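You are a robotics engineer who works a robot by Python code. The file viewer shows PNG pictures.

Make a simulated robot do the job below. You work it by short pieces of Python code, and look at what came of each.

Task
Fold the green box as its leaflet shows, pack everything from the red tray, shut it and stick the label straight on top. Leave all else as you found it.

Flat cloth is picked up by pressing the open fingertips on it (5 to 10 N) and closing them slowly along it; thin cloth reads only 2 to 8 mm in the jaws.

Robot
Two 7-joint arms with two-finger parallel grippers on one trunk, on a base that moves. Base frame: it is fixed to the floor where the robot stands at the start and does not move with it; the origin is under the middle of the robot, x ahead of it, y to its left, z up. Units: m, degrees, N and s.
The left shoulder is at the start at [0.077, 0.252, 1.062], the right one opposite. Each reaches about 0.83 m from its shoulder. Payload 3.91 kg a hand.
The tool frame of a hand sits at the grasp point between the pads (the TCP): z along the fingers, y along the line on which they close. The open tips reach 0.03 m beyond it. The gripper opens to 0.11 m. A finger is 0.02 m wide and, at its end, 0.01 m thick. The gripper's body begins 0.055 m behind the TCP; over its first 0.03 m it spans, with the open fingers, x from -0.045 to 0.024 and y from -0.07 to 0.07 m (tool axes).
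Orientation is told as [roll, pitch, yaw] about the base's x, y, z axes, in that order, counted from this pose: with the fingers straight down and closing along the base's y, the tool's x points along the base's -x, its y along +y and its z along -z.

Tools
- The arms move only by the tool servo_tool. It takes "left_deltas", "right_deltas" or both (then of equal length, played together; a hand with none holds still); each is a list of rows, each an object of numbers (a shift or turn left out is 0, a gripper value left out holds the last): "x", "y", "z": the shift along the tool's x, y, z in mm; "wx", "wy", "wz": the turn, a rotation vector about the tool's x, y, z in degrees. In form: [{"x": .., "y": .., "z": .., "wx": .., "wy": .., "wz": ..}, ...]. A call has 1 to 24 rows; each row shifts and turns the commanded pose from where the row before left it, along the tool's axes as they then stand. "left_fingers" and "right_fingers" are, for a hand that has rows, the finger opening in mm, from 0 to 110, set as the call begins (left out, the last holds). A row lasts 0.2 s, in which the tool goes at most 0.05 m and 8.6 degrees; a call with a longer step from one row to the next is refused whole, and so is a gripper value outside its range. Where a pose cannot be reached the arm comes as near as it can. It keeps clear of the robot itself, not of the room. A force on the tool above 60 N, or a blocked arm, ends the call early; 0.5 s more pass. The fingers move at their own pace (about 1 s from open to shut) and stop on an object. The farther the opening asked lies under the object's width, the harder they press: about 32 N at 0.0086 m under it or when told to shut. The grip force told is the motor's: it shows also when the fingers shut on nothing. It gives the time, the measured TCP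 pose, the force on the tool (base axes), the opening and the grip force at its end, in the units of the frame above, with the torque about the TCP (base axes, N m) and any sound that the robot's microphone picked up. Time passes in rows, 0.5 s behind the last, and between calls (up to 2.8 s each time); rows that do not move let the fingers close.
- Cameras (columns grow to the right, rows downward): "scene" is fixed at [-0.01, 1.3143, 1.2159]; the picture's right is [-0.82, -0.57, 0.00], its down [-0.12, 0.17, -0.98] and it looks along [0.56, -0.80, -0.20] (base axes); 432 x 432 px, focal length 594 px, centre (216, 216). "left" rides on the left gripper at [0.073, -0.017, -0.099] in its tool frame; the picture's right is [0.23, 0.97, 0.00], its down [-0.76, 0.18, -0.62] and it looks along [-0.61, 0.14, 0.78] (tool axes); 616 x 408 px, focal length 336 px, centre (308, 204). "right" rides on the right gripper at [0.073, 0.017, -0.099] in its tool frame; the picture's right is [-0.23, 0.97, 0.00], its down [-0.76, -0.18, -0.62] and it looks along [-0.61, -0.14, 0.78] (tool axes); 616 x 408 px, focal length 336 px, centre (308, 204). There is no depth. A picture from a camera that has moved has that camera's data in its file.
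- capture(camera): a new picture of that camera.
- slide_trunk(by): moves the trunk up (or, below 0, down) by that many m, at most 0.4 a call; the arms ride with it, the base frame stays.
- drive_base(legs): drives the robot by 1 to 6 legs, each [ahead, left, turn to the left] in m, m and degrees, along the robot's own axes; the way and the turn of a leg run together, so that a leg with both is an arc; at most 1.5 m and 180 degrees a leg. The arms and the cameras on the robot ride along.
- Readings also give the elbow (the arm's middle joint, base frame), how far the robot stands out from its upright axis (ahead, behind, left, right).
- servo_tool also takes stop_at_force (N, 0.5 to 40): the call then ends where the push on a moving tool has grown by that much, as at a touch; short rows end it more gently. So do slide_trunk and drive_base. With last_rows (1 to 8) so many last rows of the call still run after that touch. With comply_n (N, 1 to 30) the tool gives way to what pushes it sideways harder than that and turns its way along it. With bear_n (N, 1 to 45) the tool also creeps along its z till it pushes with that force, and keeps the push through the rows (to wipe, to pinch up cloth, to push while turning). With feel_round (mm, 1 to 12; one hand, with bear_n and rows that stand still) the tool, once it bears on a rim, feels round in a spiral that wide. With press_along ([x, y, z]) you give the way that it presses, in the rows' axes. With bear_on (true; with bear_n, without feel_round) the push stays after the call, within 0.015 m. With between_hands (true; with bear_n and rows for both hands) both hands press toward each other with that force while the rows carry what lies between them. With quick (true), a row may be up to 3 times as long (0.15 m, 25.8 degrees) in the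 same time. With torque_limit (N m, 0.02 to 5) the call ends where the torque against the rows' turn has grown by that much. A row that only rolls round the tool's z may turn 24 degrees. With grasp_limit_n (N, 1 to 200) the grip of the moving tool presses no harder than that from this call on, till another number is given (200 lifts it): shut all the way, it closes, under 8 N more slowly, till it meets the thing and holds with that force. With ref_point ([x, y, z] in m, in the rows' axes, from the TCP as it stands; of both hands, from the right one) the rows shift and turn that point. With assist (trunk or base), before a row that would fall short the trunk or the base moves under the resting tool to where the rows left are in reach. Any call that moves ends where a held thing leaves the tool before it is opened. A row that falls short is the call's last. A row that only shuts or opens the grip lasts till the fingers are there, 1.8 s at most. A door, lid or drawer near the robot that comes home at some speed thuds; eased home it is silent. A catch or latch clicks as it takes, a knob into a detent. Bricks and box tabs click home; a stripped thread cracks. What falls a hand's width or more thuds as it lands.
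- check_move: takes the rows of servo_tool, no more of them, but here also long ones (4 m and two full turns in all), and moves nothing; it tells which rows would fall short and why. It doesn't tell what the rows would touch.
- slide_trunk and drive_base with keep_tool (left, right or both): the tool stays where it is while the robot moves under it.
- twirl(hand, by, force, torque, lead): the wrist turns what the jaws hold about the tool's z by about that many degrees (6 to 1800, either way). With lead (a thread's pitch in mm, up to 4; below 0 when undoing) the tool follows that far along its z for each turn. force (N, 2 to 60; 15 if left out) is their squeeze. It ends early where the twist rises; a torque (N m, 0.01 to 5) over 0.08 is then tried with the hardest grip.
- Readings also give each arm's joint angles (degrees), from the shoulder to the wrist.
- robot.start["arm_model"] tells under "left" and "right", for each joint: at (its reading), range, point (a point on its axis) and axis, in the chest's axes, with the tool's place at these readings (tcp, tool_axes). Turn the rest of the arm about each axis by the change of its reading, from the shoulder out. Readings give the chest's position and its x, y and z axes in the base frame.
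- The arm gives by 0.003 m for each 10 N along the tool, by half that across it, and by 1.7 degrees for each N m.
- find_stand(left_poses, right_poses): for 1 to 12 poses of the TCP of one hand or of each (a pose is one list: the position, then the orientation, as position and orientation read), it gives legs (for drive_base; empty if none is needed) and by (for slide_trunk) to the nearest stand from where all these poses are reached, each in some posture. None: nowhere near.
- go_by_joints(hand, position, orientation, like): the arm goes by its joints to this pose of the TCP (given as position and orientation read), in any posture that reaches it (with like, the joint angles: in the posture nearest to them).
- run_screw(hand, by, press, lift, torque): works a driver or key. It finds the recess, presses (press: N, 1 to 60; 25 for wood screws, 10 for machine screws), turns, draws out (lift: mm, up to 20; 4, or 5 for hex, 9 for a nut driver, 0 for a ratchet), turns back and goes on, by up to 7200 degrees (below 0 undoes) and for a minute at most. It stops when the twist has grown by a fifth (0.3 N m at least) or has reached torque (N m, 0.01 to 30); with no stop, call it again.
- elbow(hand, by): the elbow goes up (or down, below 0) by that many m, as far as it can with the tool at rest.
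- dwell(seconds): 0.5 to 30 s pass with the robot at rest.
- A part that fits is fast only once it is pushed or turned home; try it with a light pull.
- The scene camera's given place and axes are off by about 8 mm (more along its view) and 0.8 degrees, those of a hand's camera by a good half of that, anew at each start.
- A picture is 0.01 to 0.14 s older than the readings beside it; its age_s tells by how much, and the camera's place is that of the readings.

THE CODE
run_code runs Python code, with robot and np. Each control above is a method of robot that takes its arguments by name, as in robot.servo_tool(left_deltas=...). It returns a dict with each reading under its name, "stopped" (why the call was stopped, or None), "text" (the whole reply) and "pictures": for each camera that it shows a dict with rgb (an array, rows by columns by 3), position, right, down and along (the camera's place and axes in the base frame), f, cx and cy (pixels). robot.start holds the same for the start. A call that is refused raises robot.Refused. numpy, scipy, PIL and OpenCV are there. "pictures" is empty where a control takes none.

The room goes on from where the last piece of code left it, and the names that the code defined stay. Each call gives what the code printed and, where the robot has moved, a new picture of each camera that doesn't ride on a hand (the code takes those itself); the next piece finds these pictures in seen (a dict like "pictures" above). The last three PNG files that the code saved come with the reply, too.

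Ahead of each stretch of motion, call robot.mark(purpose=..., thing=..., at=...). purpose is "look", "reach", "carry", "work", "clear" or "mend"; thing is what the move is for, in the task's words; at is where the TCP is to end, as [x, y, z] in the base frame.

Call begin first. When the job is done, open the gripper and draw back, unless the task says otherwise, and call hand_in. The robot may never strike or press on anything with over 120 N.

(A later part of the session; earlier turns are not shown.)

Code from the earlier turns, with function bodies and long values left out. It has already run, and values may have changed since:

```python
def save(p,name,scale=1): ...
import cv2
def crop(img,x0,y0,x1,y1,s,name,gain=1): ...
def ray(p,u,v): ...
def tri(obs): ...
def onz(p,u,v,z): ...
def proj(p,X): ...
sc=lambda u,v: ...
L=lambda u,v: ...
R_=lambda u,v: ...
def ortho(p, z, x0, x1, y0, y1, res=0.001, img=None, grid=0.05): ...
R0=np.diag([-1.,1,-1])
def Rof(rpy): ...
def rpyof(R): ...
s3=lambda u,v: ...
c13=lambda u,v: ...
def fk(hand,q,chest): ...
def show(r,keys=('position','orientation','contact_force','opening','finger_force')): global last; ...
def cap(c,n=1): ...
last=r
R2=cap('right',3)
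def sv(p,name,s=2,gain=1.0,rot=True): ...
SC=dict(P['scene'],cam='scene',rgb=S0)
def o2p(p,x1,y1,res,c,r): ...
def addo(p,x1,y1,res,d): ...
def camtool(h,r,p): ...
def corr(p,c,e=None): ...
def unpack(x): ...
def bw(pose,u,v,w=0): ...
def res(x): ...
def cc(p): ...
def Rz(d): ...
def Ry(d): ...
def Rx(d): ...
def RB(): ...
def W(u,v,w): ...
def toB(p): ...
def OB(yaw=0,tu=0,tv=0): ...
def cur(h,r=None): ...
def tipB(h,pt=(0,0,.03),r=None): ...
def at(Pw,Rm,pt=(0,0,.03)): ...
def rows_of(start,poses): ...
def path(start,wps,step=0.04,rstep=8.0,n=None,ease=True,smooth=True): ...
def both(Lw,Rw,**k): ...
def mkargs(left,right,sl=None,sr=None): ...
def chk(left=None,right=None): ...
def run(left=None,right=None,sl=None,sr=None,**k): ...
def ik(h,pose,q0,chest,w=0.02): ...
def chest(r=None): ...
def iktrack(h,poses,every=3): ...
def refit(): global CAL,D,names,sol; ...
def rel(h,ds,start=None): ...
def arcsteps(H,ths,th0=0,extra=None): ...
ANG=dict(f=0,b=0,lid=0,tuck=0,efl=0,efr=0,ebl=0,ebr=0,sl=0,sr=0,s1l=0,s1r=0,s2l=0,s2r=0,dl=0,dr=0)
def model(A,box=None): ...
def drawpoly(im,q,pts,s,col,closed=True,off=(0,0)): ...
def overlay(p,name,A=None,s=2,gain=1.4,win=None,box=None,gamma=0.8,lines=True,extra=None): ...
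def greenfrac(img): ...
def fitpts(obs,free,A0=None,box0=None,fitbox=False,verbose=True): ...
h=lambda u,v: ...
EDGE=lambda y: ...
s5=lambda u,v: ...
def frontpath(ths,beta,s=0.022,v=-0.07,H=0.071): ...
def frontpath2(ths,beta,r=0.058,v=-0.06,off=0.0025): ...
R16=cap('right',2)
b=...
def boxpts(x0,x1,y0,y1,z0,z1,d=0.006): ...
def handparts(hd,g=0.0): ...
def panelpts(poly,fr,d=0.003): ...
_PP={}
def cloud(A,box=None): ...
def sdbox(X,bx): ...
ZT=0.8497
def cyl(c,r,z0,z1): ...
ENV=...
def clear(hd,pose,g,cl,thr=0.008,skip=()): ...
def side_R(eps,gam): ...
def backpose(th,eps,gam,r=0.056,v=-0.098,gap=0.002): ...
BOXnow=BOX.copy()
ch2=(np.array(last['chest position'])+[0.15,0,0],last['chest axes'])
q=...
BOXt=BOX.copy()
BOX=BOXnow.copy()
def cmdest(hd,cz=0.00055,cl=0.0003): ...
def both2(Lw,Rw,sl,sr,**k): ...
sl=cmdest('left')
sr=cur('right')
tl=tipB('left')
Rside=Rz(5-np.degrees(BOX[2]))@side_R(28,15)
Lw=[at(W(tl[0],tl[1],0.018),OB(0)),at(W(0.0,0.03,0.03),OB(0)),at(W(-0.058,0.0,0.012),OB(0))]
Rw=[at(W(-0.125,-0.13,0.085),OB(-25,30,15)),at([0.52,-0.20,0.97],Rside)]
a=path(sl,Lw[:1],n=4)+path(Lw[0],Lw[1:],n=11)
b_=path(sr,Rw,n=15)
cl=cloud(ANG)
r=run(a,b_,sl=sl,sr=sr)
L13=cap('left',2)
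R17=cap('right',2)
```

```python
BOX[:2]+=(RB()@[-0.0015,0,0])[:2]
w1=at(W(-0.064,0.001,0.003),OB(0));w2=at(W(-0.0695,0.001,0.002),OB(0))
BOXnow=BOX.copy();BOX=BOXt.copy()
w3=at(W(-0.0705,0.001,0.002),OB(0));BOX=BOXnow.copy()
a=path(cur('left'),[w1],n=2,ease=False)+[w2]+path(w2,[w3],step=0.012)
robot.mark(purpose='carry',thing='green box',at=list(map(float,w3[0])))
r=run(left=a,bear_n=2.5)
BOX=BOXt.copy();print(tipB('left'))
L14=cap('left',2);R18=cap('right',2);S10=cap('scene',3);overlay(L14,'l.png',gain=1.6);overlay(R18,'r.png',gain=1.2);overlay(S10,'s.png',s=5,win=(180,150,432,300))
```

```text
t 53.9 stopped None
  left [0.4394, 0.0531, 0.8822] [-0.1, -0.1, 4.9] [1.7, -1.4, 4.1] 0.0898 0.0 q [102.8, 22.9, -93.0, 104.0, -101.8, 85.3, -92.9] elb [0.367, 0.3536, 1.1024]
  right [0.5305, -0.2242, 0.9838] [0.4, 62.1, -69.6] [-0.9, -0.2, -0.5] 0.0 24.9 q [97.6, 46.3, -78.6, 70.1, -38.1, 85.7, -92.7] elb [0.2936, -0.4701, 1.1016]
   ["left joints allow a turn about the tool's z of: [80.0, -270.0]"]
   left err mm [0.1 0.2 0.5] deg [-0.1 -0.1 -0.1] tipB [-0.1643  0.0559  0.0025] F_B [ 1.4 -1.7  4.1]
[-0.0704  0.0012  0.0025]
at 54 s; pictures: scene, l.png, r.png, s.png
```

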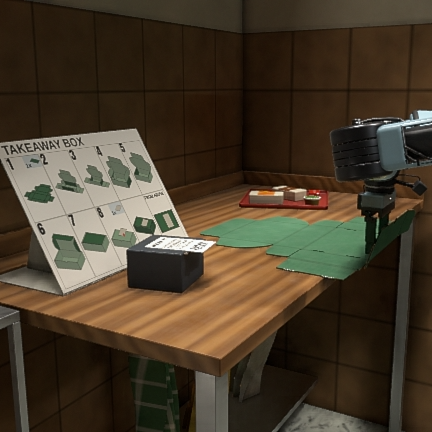

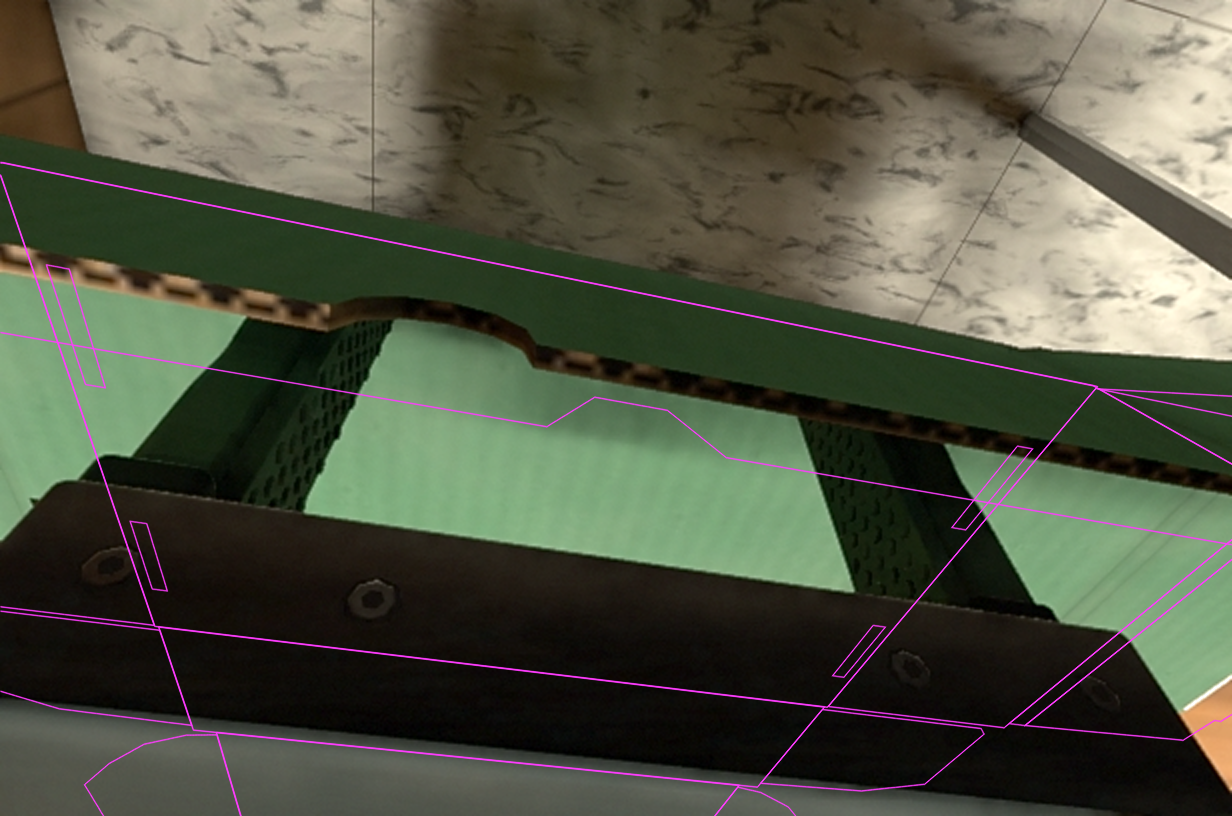

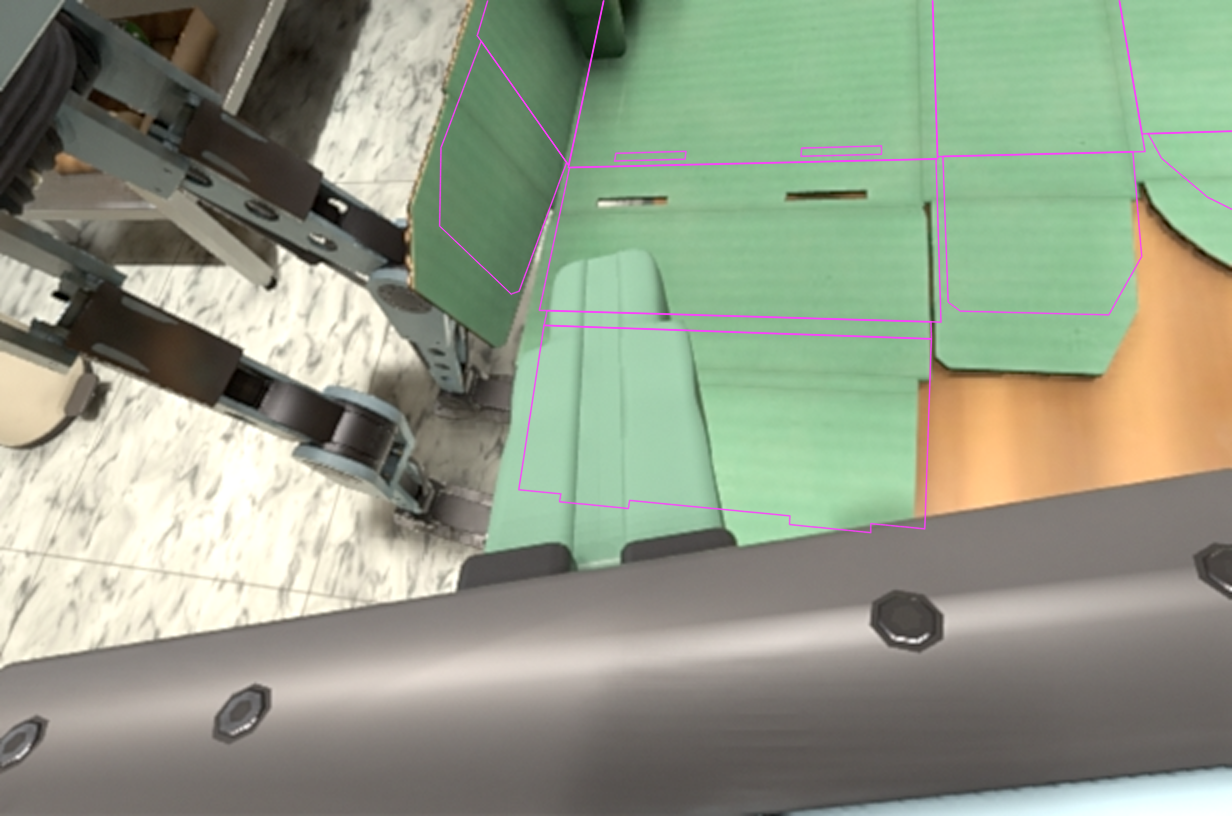

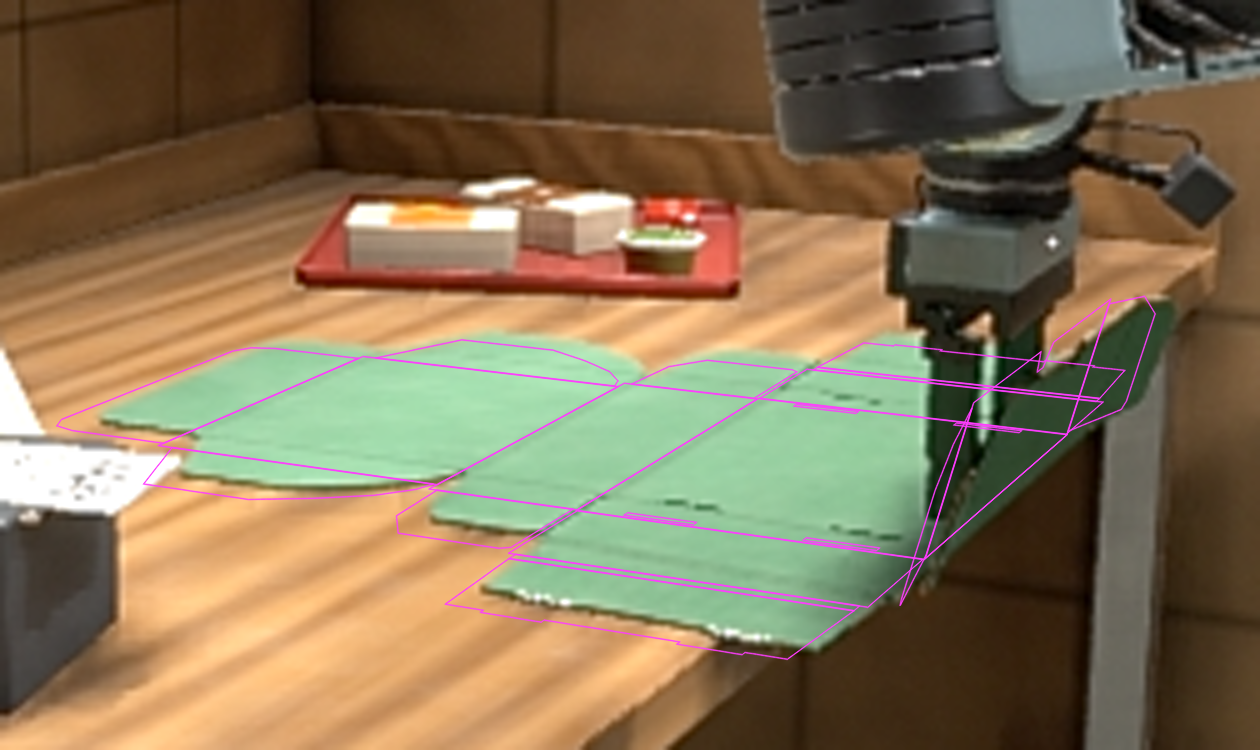

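```python
_model0=model
TILT=[0.0,-0.038]
def model(A,box=None):
    box=BOX if box is None else box
    M,F=_model0(A,box);t=A.get('tilt',0.0)
    if abs(t)<1e-9: return M,F
    Rb=Rz(np.degrees(box[2]));Q=Rb@Ry(-t)@Rb.T
    piv=np.array([box[0],box[1],box[3]]);piv=piv+Rb[:,0]*(EDGE(box[1])-box[0])*np.cos(box[2])
    return {k:(v-piv)@Q.T+piv for k,v in M.items()},{k:(Q@(o-piv)+piv,Q@e,Q@s,Q@n) for k,(o,e,s,n) in F.items()}
ANG['tilt']=2;
A,b=fitpts([(R18,'base',1,h(928,203)),(R18,'sr',1,h(933,378)),(R18,'slot-1-1',(2),h(598,208)),(R18,'slot1-1',1,h(866,197)),(R18,'ebr',3,h(1102,374)),(R18,'efr',3,h(411,287)),(L14,'f',2,h(538,368)),(L14,'f',5,h(330,330)),(L14,'base',3,h(1020,348)),(S10,'s2l',1,s5(481,588)),(S10,'s2l',10,s5(818,647)),(S10,'ebl',3,s5(437,504))],['tilt','f','b'],dict(ANG,b=-2),box0=BOX+[-.002,-.024,0,0],fitbox=True)
BOX=b;ANG.update(A);print(tipB('left'),'edge u',toB([EDGE(BOX[1]),BOX[1],ZT]))
robot.mark(purpose='reach',thing='back wall of the green box',at=list(map(float,cur('right')[0]+[0.15,0,0])))
r=robot.drive_base(legs=[[0.15,0.0,0.0]],keep_tool='left');show(r);print(r['robot x, y, heading'],r['chest position'],r['stands out'])
L15=cap('left',2);R19=cap('right',2);S11=cap('scene',3);overlay(L15,'l.png',gain=1.6);overlay(R19,'r.png',gain=1.2);overlay(S11,'s.png',s=5,win=(180,150,432,300))
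```

```text
{'tilt': np.float64(1.2), 'f': np.float64(75.7), 'b': np.float64(-2.4)} box [0.5068 0.0336 0.0912 0.8497] 5.226947096211762 res [-0.1  0.2 -0.9  0.1 -0.7 -1.1  1.9  0.8  0.9  0.1 -0.2 -0.4 -0.6 -0.3  1.4  0.2 -0.7 -0.6  0.6 -0.5  1.1 -0.3 -0.6  3.1]
[-0.0653  0.0255  0.0025] edge u [-0.0331  0.003   0.    ]
t 57.3 stopped None
  left [0.4381, 0.0538, 0.8833] [0.0, -0.1, 4.9] [0.6, 0.4, 0.4] 0.0899 0.1 q [99.1, 23.0, -96.1, 131.2, -108.2, 90.3, -65.8] elb [0.5105, 0.3513, 1.0809]
  right [0.6786, -0.2256, 0.9829] [0.3, 62.1, -69.6] [1.6, 0.2, 0.4] 0.0 25.3 q [97.6, 46.3, -78.6, 70.1, -38.1, 85.8, -92.7] elb [0.4417, -0.4754, 1.0997]
[0.1501, -0.0, -0.2] [0.1852, -0.0008, 1.1739] [0.644, 0.28, 0.419, 0.541]
at 57 s; pictures: scene, l.png, r.png, s.png
```

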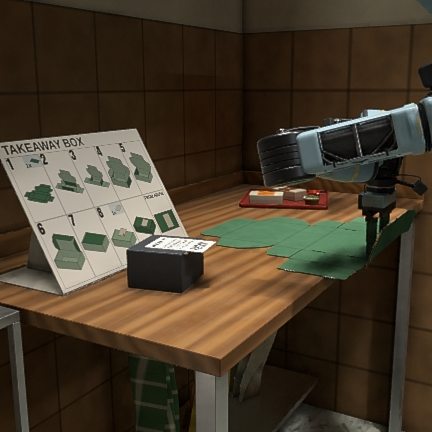

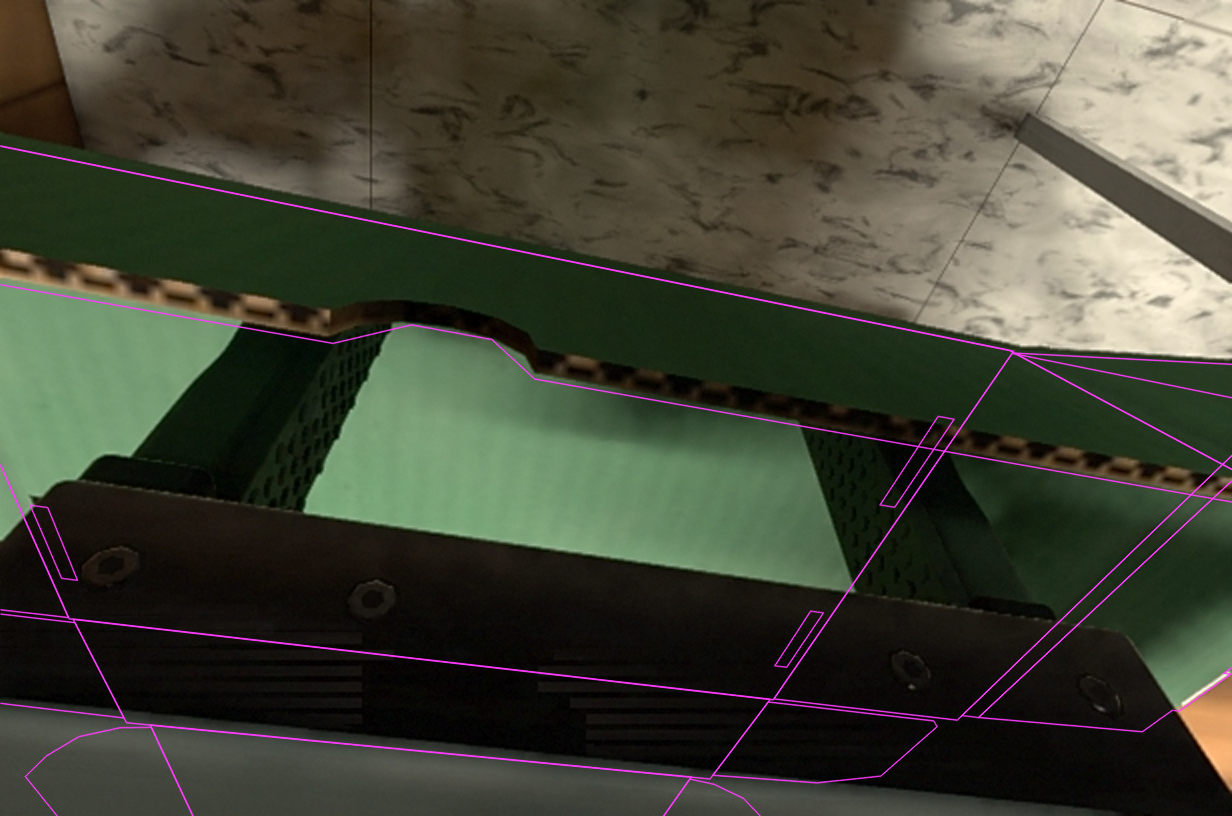

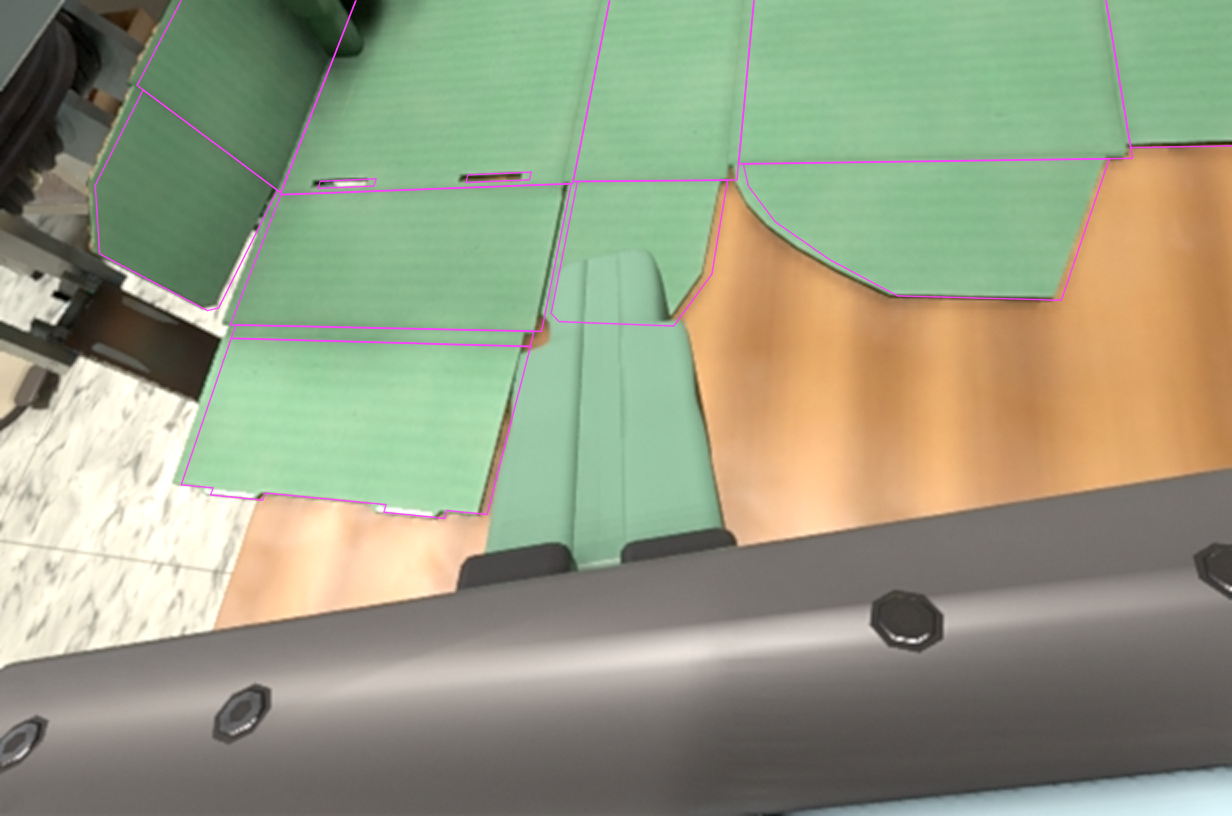

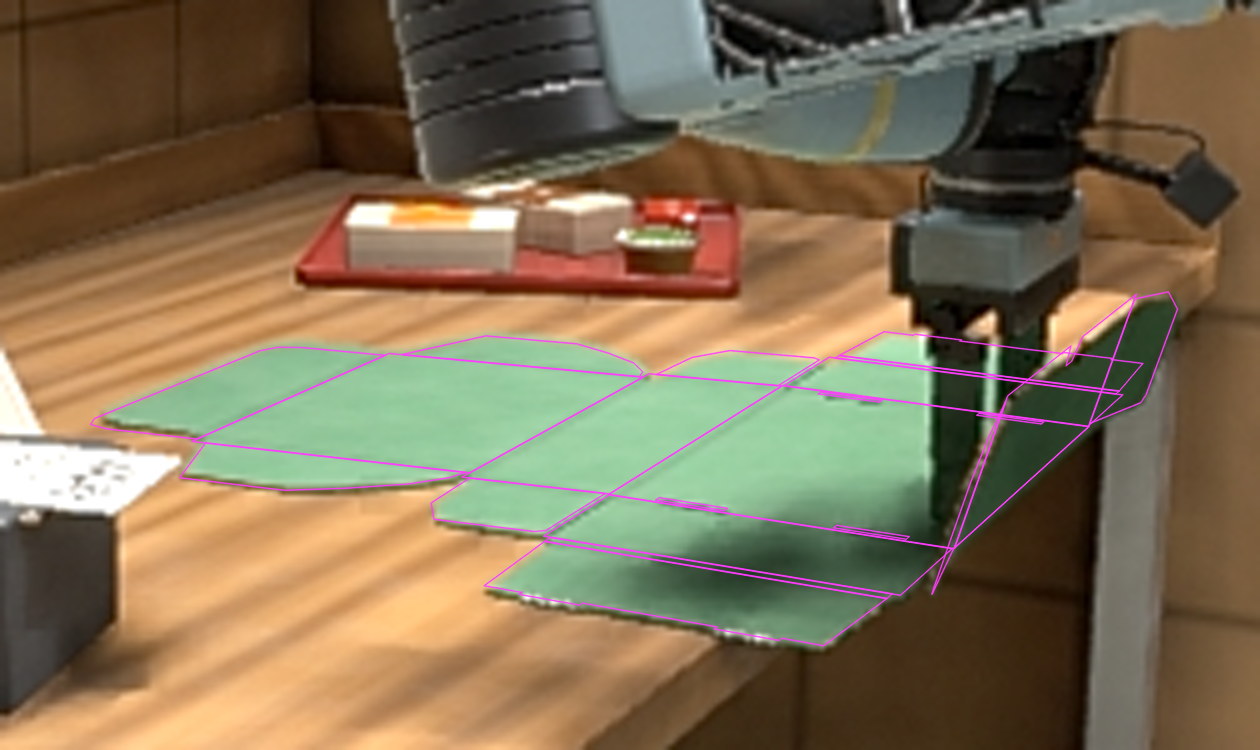

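```python
BOX[:2]+=(RB()@[-0.001,0,0])[:2]
for uv in [(258,500),(218,628)]: print(toB(onz(cc(R19),*h(*uv),ZT)))
robot.mark(purpose='work',thing='green box',at=list(map(float,cur('left')[0]+[0.002,0,-0.014])))
r=run(left=rel('left',[(0,0,-2.5),(0.2,0,-3),(0.5,0,-3),(0.7,0,-3),(0.8,0,-2.5),(0,0,0),(0,0,0)]))
print(r['left_mean force'])
ANG.update(tilt=26,b=-10,lid=-6)
R20=cap('right',2);S12=cap('scene',3);overlay(R20,'r.png',gain=1.2);overlay(S12,'s.png',s=5,win=(180,150,432,300))
```

```text
[-0.0306 -0.274   0.    ]
[-0.0292 -0.3241  0.    ]
t 58.8 stopped None
  left [0.4384, 0.0538, 0.8702] [-0.1, -0.2, 4.8] [-1.3, -0.8, 3.2] 0.0898 0.0 q [97.8, 23.2, -97.4, 130.2, -110.3, 89.3, -66.6] elb [0.5095, 0.3569, 1.0751]
  right [0.6771, -0.2255, 0.984] [0.4, 62.1, -69.5] [-0.6, 0.6, -0.2] 0.0 25.4 q [97.6, 46.3, -78.6, 70.1, -38.1, 85.7, -92.7] elb [0.4417, -0.4754, 1.0997]
   ["left joints allow a turn about the tool's z of: [110.0, -250.0]"]
   left err mm [-1.9 -0.   0.9] deg [-0.1 -0.1 -0.1] tipB [-0.0652  0.0263 -0.0095] F_B [-1.4 -0.7  3.2]
[-0.26, -1.06, 3.25]
at 59 s; pictures: scene, r.png, s.png
```

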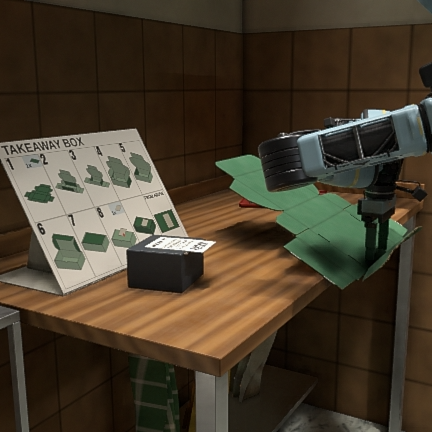

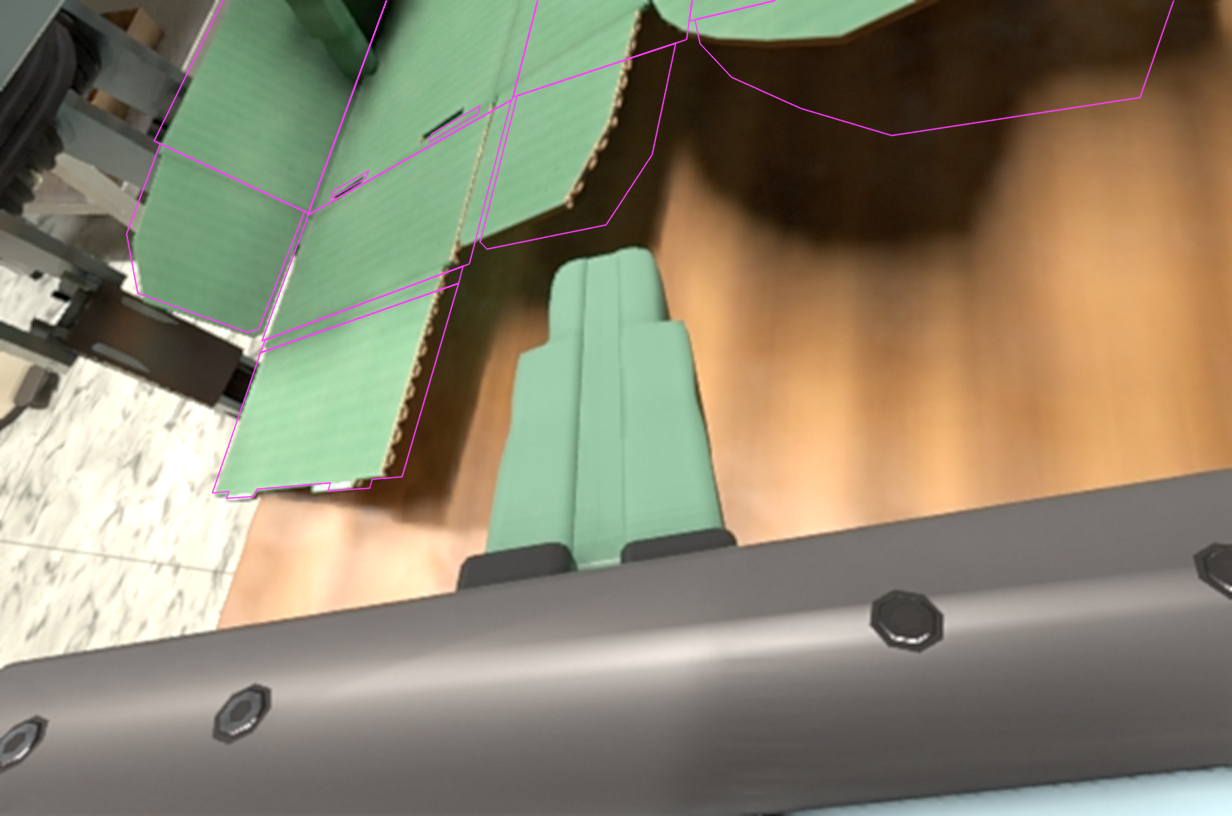

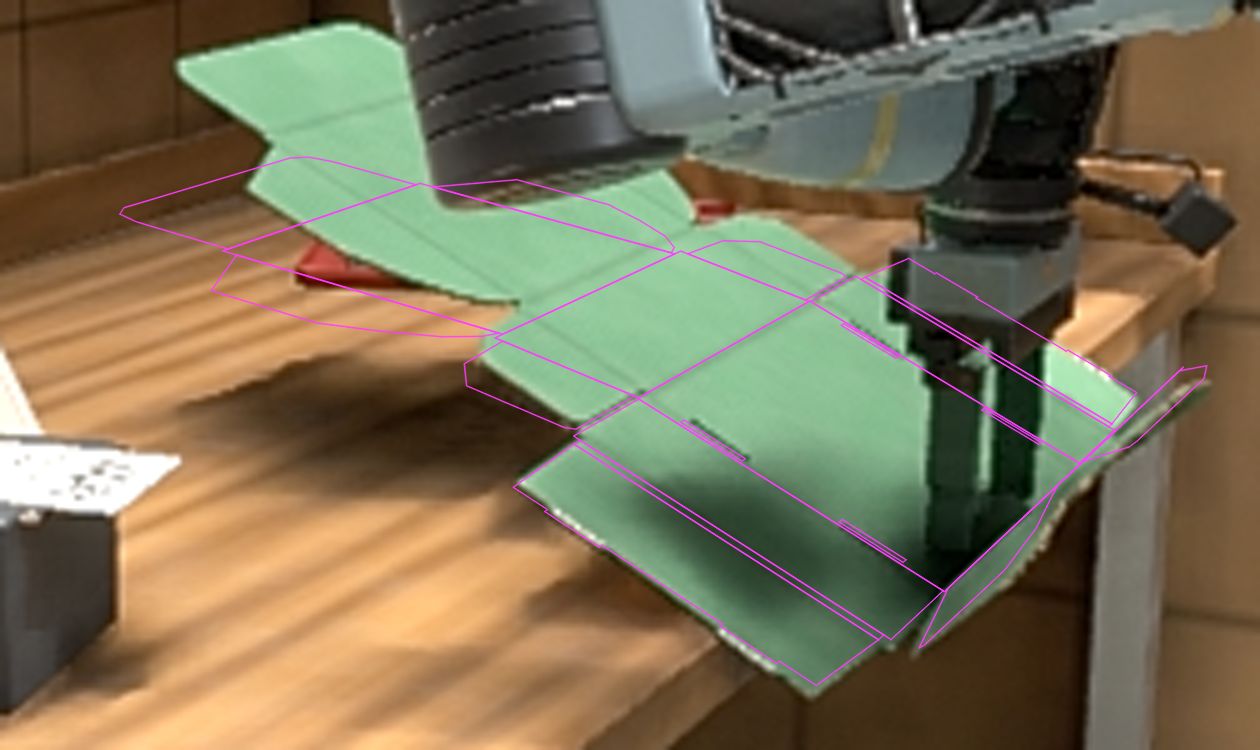

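```python
EDGE=lambda y:0.4785-y*np.tan(np.radians(5.0))
A,b=fitpts([(R20,'base',1,h(493,102)),(R20,'sr',1,h(455,256)),(R20,'ebr',3,h(570,205)),(R20,'ebr',5,h(641,12)),(R20,'s2r',1,h(386,474)),(R20,'s2r',10,h(213,492)),(S12,'s2l',1,s5(514,484)),(S12,'s2l',10,s5(811,695)),(S12,'ebl',3,s5(481,358)),(S12,'dl',5,s5(246,187)),(S12,'lid',1,s5(265,143)),(S12,'base',0,s5(641,391))],['tilt','b','lid','sl','sr'],dict(ANG,tilt=29,b=-3,lid=-2),fitbox=True)
BOX=b;ANG.update(A);overlay(R20,'r.png',gain=1.2)
M,F=model(ANG);print([toB(x) for x in M['b']]);print([toB(x) for x in M['ebr']])
```

```text
{'tilt': np.float64(28.0), 'b': np.float64(-1.5), 'lid': np.float64(0.4), 'sl': np.float64(-0.1), 'sr': np.float64(-0.4)} box [0.5033 0.034  0.0814 0.8497] 4.665903951804387 res [ 3.1 -2.3 -0.5  3.1 -0.4 -0.2  0.4 -0.2 -0.4  0.3  0.3 -0.1  0.3  0.3  0.1 -0.1 -0.4  1.1  0.2  1.  -0.3 -0.8  0.5  1. ]
[array([0.0649, 0.1183, 0.0509]), array([0.1298, 0.1183, 0.0833]), array([ 0.1298, -0.1183,  0.0833]), array([ 0.0649, -0.1183,  0.0509])]
[array([ 0.0667, -0.1183,  0.0518]), array([ 0.0667, -0.1858,  0.0518]), array([ 0.0703, -0.1895,  0.0536]), array([ 0.1126, -0.1895,  0.0748]), array([ 0.124 , -0.1653,  0.0804]), array([ 0.1262, -0.1183,  0.0815])]
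at 59 s; pictures: r.png
```

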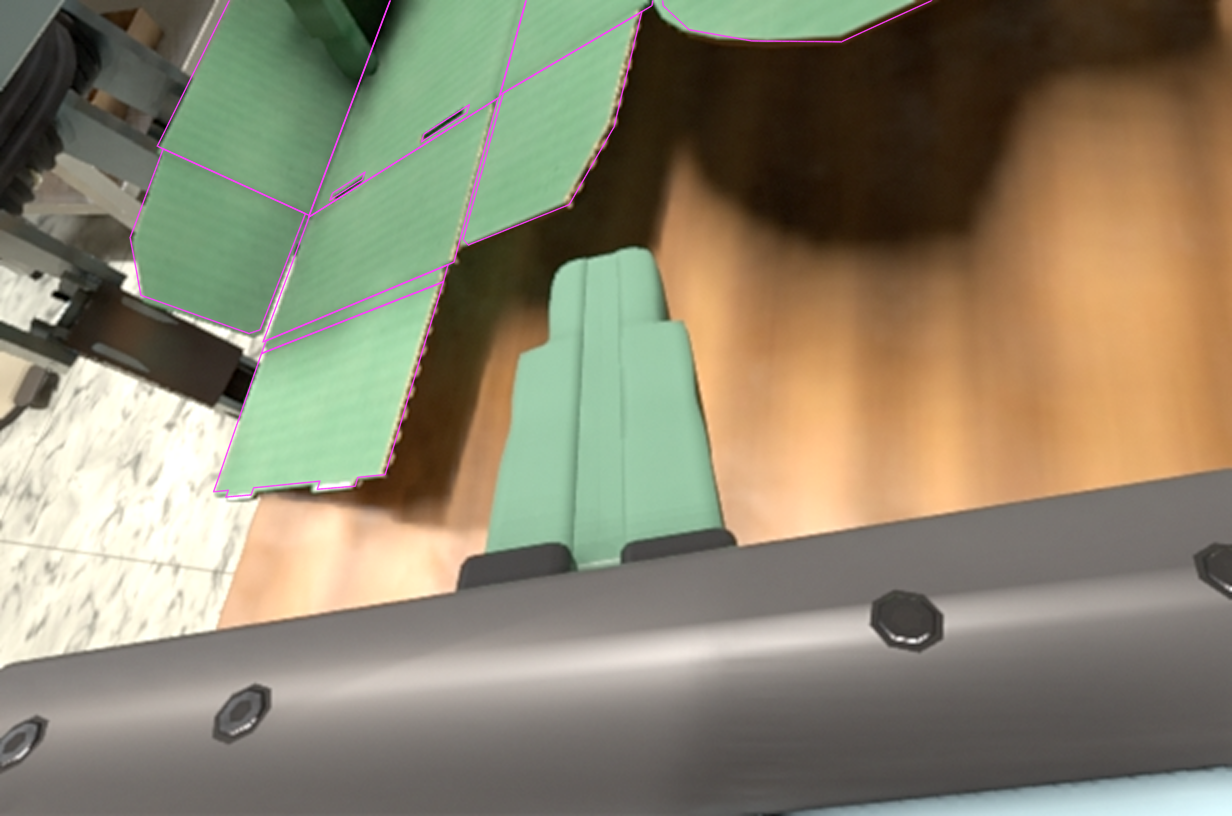

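```python
cupX,rs=tri([(cc(R2),245,238),(cc(R16),97,247),(cc(SC),230+1065/13,175+290/13)]);print('cup lid',cupX,rs)
ENV['cup']=cyl(cupX,0.026,ZT,cupX[2]+0.002)
pin=backpose(40,17,15,v=-0.098)
w1=at(W(0.145,-0.215,0.045),side_R(24,8));w2=at(W(0.14,-0.17,0.03),side_R(21,10))
b_=path(cur('right'),[w1,w2,pin],step=0.025)
chk(None,b_);cl=cloud(ANG)
for i,pb in enumerate(b_): print(i,np.round(toB(pb[0]+pb[1]@[0,0,.03]),3),clear('right',pb,0,cl,thr=0.012))
SEQ=[(40,17,15),(50,14,18),(60,11,19),(72,10,18),(84,10,16),(96,11,15),(108,14,15),(120,19,18),(130,23,21),(139,26,23),(146,28,25)]
bp=[backpose(*s) for s in SEQ]
for s,ps in zip(SEQ,bp):
    th=s[0];A=dict(ANG,tilt=0,b=th,lid=0 if th<102 else 102-th,ebr=0 if th<130 else -(th-130)*1.5)
    print(s,clear('right',ps,0,cloud(A),thr=0.005))
chk(None,b_+bp[1:]);iktrack('right',b_+bp[1:],3)
```

```text
cup lid [ 0.7771 -0.3032  0.879 ] [0.0013 0.0017 0.0009]
every row is in reach
0 [ 0.145 -0.246  0.106] []
1 [ 0.145 -0.24   0.082] []
2 [ 0.145 -0.23   0.062] []
3 [ 0.145 -0.217  0.047] []
4 [ 0.143 -0.201  0.037] []
5 [ 0.141 -0.177  0.031] []
6 [ 0.138 -0.155  0.028] []
7 [ 0.136 -0.133  0.027] []
8 [ 0.133 -0.11   0.026] ['body/ebr 2']
9 [ 0.132 -0.099  0.026] ['body/ebr -5', 'knob/table 11', 'cam/dr 6']
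(40, 17, 15) ['f-/b 0', 'f-/ebr 0', 'F-/ebr -3', 'body/ebr 1', 'body/dr 4']
(50, 14, 18) ['f-/b 1', 'f-/ebr 3', 'F-/ebr 0', 'body/ebr 2', 'cam/dr 3']
(60, 11, 19) ['f-/b 1', 'f-/ebr 5', 'F-/ebr 3', 'body/ebr 1']
(72, 10, 18) ['f-/b 1', 'F-/ebr 4', 'body/ebr 1']
(84, 10, 16) ['f-/b 1', 'F-/ebr 4', 'body/ebr -0']
(96, 11, 15) ['f-/b 1', 'f-/lid 4', 'F-/ebr 4', 'body/ebr -1']
(108, 14, 15) ['f-/b 1']
(120, 19, 18) ['f-/b 1']
(130, 23, 21) ['f-/b 1']
(139, 26, 23) ['f-/b 2', 'body/dr 4']
(146, 28, 25) ['f-/b 2', 'body/dr 3']
every row is in reach
0 [ 96.  47. -79.  71. -38.  84. -94.] 0.0 0.0 [ 0.44 -0.48  1.09]
3 [ 88.  46. -79.  72. -37.  73. -96.] 0.0 0.0 [ 0.43 -0.47  1.06]
6 [ 85.  39. -79.  72. -36.  70. -98.] 0.0 0.0 [ 0.44 -0.44  1.04]
9 [ 84.  33. -79.  70. -35.  70. -98.] 0.0 0.0 [ 0.46 -0.41  1.02]
12 [  81.   34.  -77.   73.  -31.   73. -101.] 0.0 0.0 [ 0.45 -0.42  1.01]
15 [ 82.  42. -78.  90. -34.  61. -94.] 0.0 0.0 [ 0.43 -0.46  1.03]
18 [ 89.  42. -84.  95. -44.  63. -87.] 0.0 0.0 [ 0.44 -0.45  1.05]
19 [ 90.  41. -85.  95. -46.  64. -87.] 0.0 0.0 [ 0.45 -0.45  1.06]
at 59 s; pictures: scene
```

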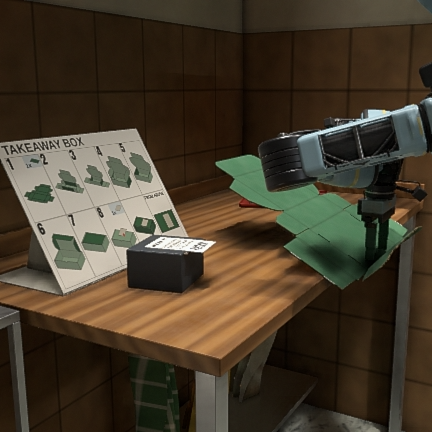

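```python
pin=backpose(40,16,15,v=-0.105)
b_=path(cur('right'),[w1,w2,pin],step=0.025)
print(clear('right',pin,0,cl,thr=0.012))
robot.mark(purpose='reach',thing='back wall of the green box',at=list(map(float,pin[0])))
r=run(right=b_)
R21=cap('right',2);S13=cap('scene',3);overlay(R21,'r.png',gain=1.4);overlay(S13,'s.png',s=5,win=(180,150,432,300))
```

```text
['body/ebr -0', 'knob/table 9', 'wrist/cup 9', 'wrist/tray 9']
t 61.7 stopped None
  left [0.4381, 0.0541, 0.8701] [-0.1, -0.1, 4.9] [-1.7, 0.3, 2.5] 0.0899 0.0 q [97.9, 23.3, -97.3, 130.3, -110.2, 89.3, -66.6] elb [0.5095, 0.3569, 1.0751]
  right [0.6541, -0.0878, 0.8849] [-0.5, 73.7, -71.0] [0.3, -0.6, 0.4] 0.0 24.9 q [83.6, 32.8, -77.7, 68.8, -35.1, 71.3, -98.8] elb [0.4611, -0.4102, 1.0212]
   ["right joints allow a turn about the tool's z of: [300.0, -80.0]"]
   right err mm [ 1.4 -0.5  0.6] deg [-0.3  0.  -0.2] tipB [ 0.1331 -0.1058  0.0268] F_B [ 0.3 -0.6  0.4]
at 62 s; pictures: scene, r.png, s.png
```

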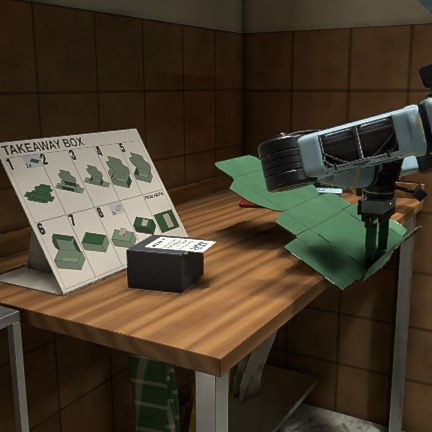

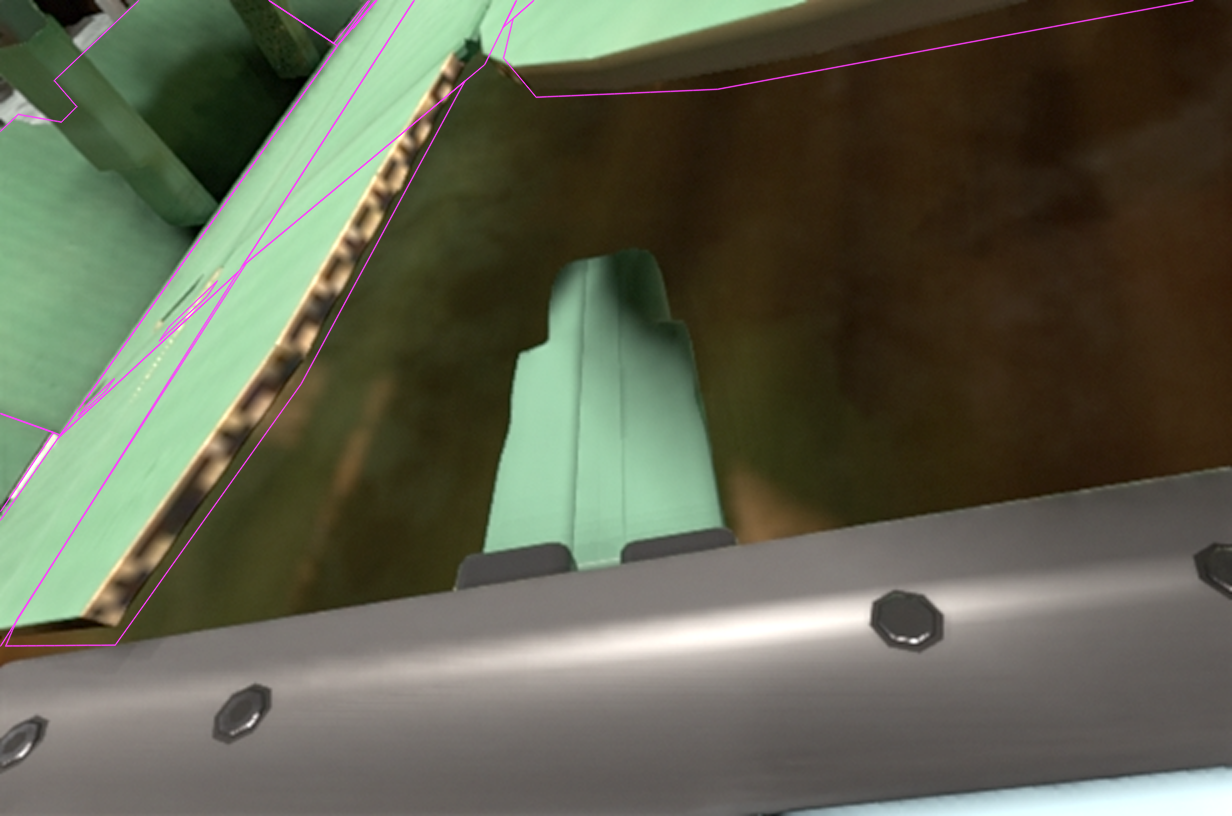

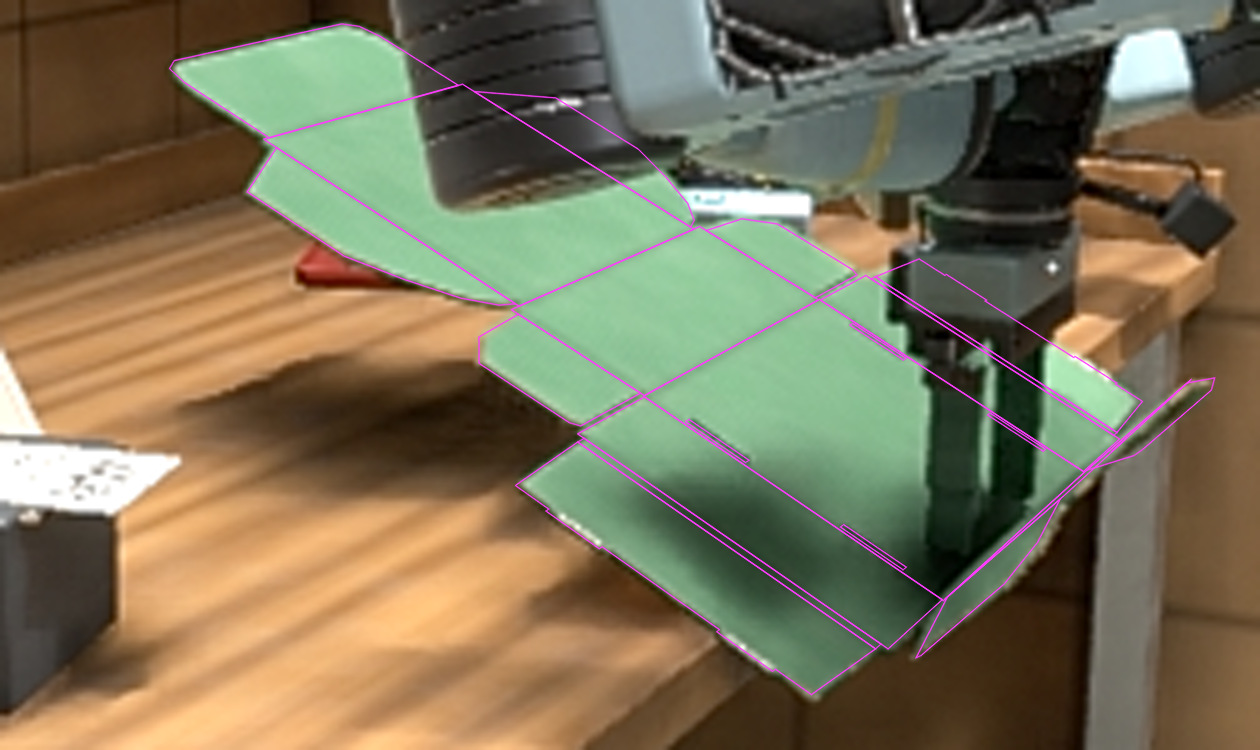

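```python
sl=cmdest('left',cz=0.0003);tl=tipB('left');print(tl)
hold=at(W(-0.005,0.003,0.022),OB(0,24),(0.01,0,0.03))
a=path(sl,[at(W(tl[0],tl[1],0.004),OB(0))],n=5,ease=False)
a+=path(a[-1],[at(W(-0.052,0.02,0.025),OB(0,5)),hold],step=0.02)
chk(a,None)
cl=cloud(dict(ANG,tilt=16))
for i,pa in enumerate(a): print(i,clear('left',pa,0.09,cl,thr=0.006))
```

```text
[-0.0633  0.0253 -0.0096]
every row is in reach
0 ['f+/base -1', 'f+/f 6', 'f-/base -1', 'f-/f 6']
1 ['f+/base 1', 'f-/base 1']
2 ['f+/base 4', 'f-/base 4']
3 []
4 []
5 []
6 []
7 []
8 []
9 []
at 62 s; pictures: scene
```

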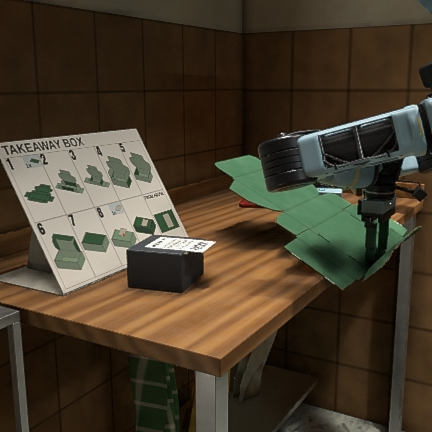

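```python
wp=[at(W(u,0.025,w_),OB(0,t)) for u,w_,t in [(-0.0625,-0.0095,2),(-0.060,-0.0078,5),(-0.054,-0.0063,8),(-0.046,-0.0042,11),(-0.038,-0.002,14),(-0.030,0.0,17),(-0.021,0.002,20),(-0.012,0.0035,22),(-0.004,0.0045,24),(0.001,0.004,24)]]
robot.mark(purpose='work',thing='base of the green box',at=list(map(float,wp[-1][0])))
r=run(left=wp+[wp[-1]]*2,sl=sl);print(r['left_mean force'],r['right_contact_force'])
ANG.update(tilt=8,b=15)
R22=cap('right',2);S14=cap('scene',3);L16=cap('left',2);overlay(R22,'r.png',gain=1.4);overlay(S14,'s.png',s=5,win=(180,130,432,300));overlay(L16,'l.png',gain=1.6)
```

```text
t 64.3 stopped None
  left [0.4823, 0.0553, 0.8874] [0.1, -23.0, 4.5] [-16.5, -0.2, 17.8] 0.0898 0.0 q [103.0, 20.0, -103.2, 133.8, -128.9, 97.0, -59.7] elb [0.523, 0.3348, 1.0957]
  right [0.6518, -0.0881, 0.8857] [-0.2, 73.9, -70.4] [1.5, 1.6, -2.3] 0.0 25.4 q [83.4, 32.7, -77.6, 68.6, -34.9, 71.5, -99.1] elb [0.4573, -0.4109, 1.0199]
   ["left joints allow a turn about the tool's z of: [140.0, -250.0]"]
   left err mm [-8.  -2.1  6.3] deg [ 0.   1.  -0.1] tipB [-0.0074  0.0229  0.0101] F_B [-16.5   1.1  17.8]
[-17.46, -0.23, 19.03] [1.5, 1.6, -2.3]
at 64 s; pictures: scene, r.png, s.png, l.png
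```

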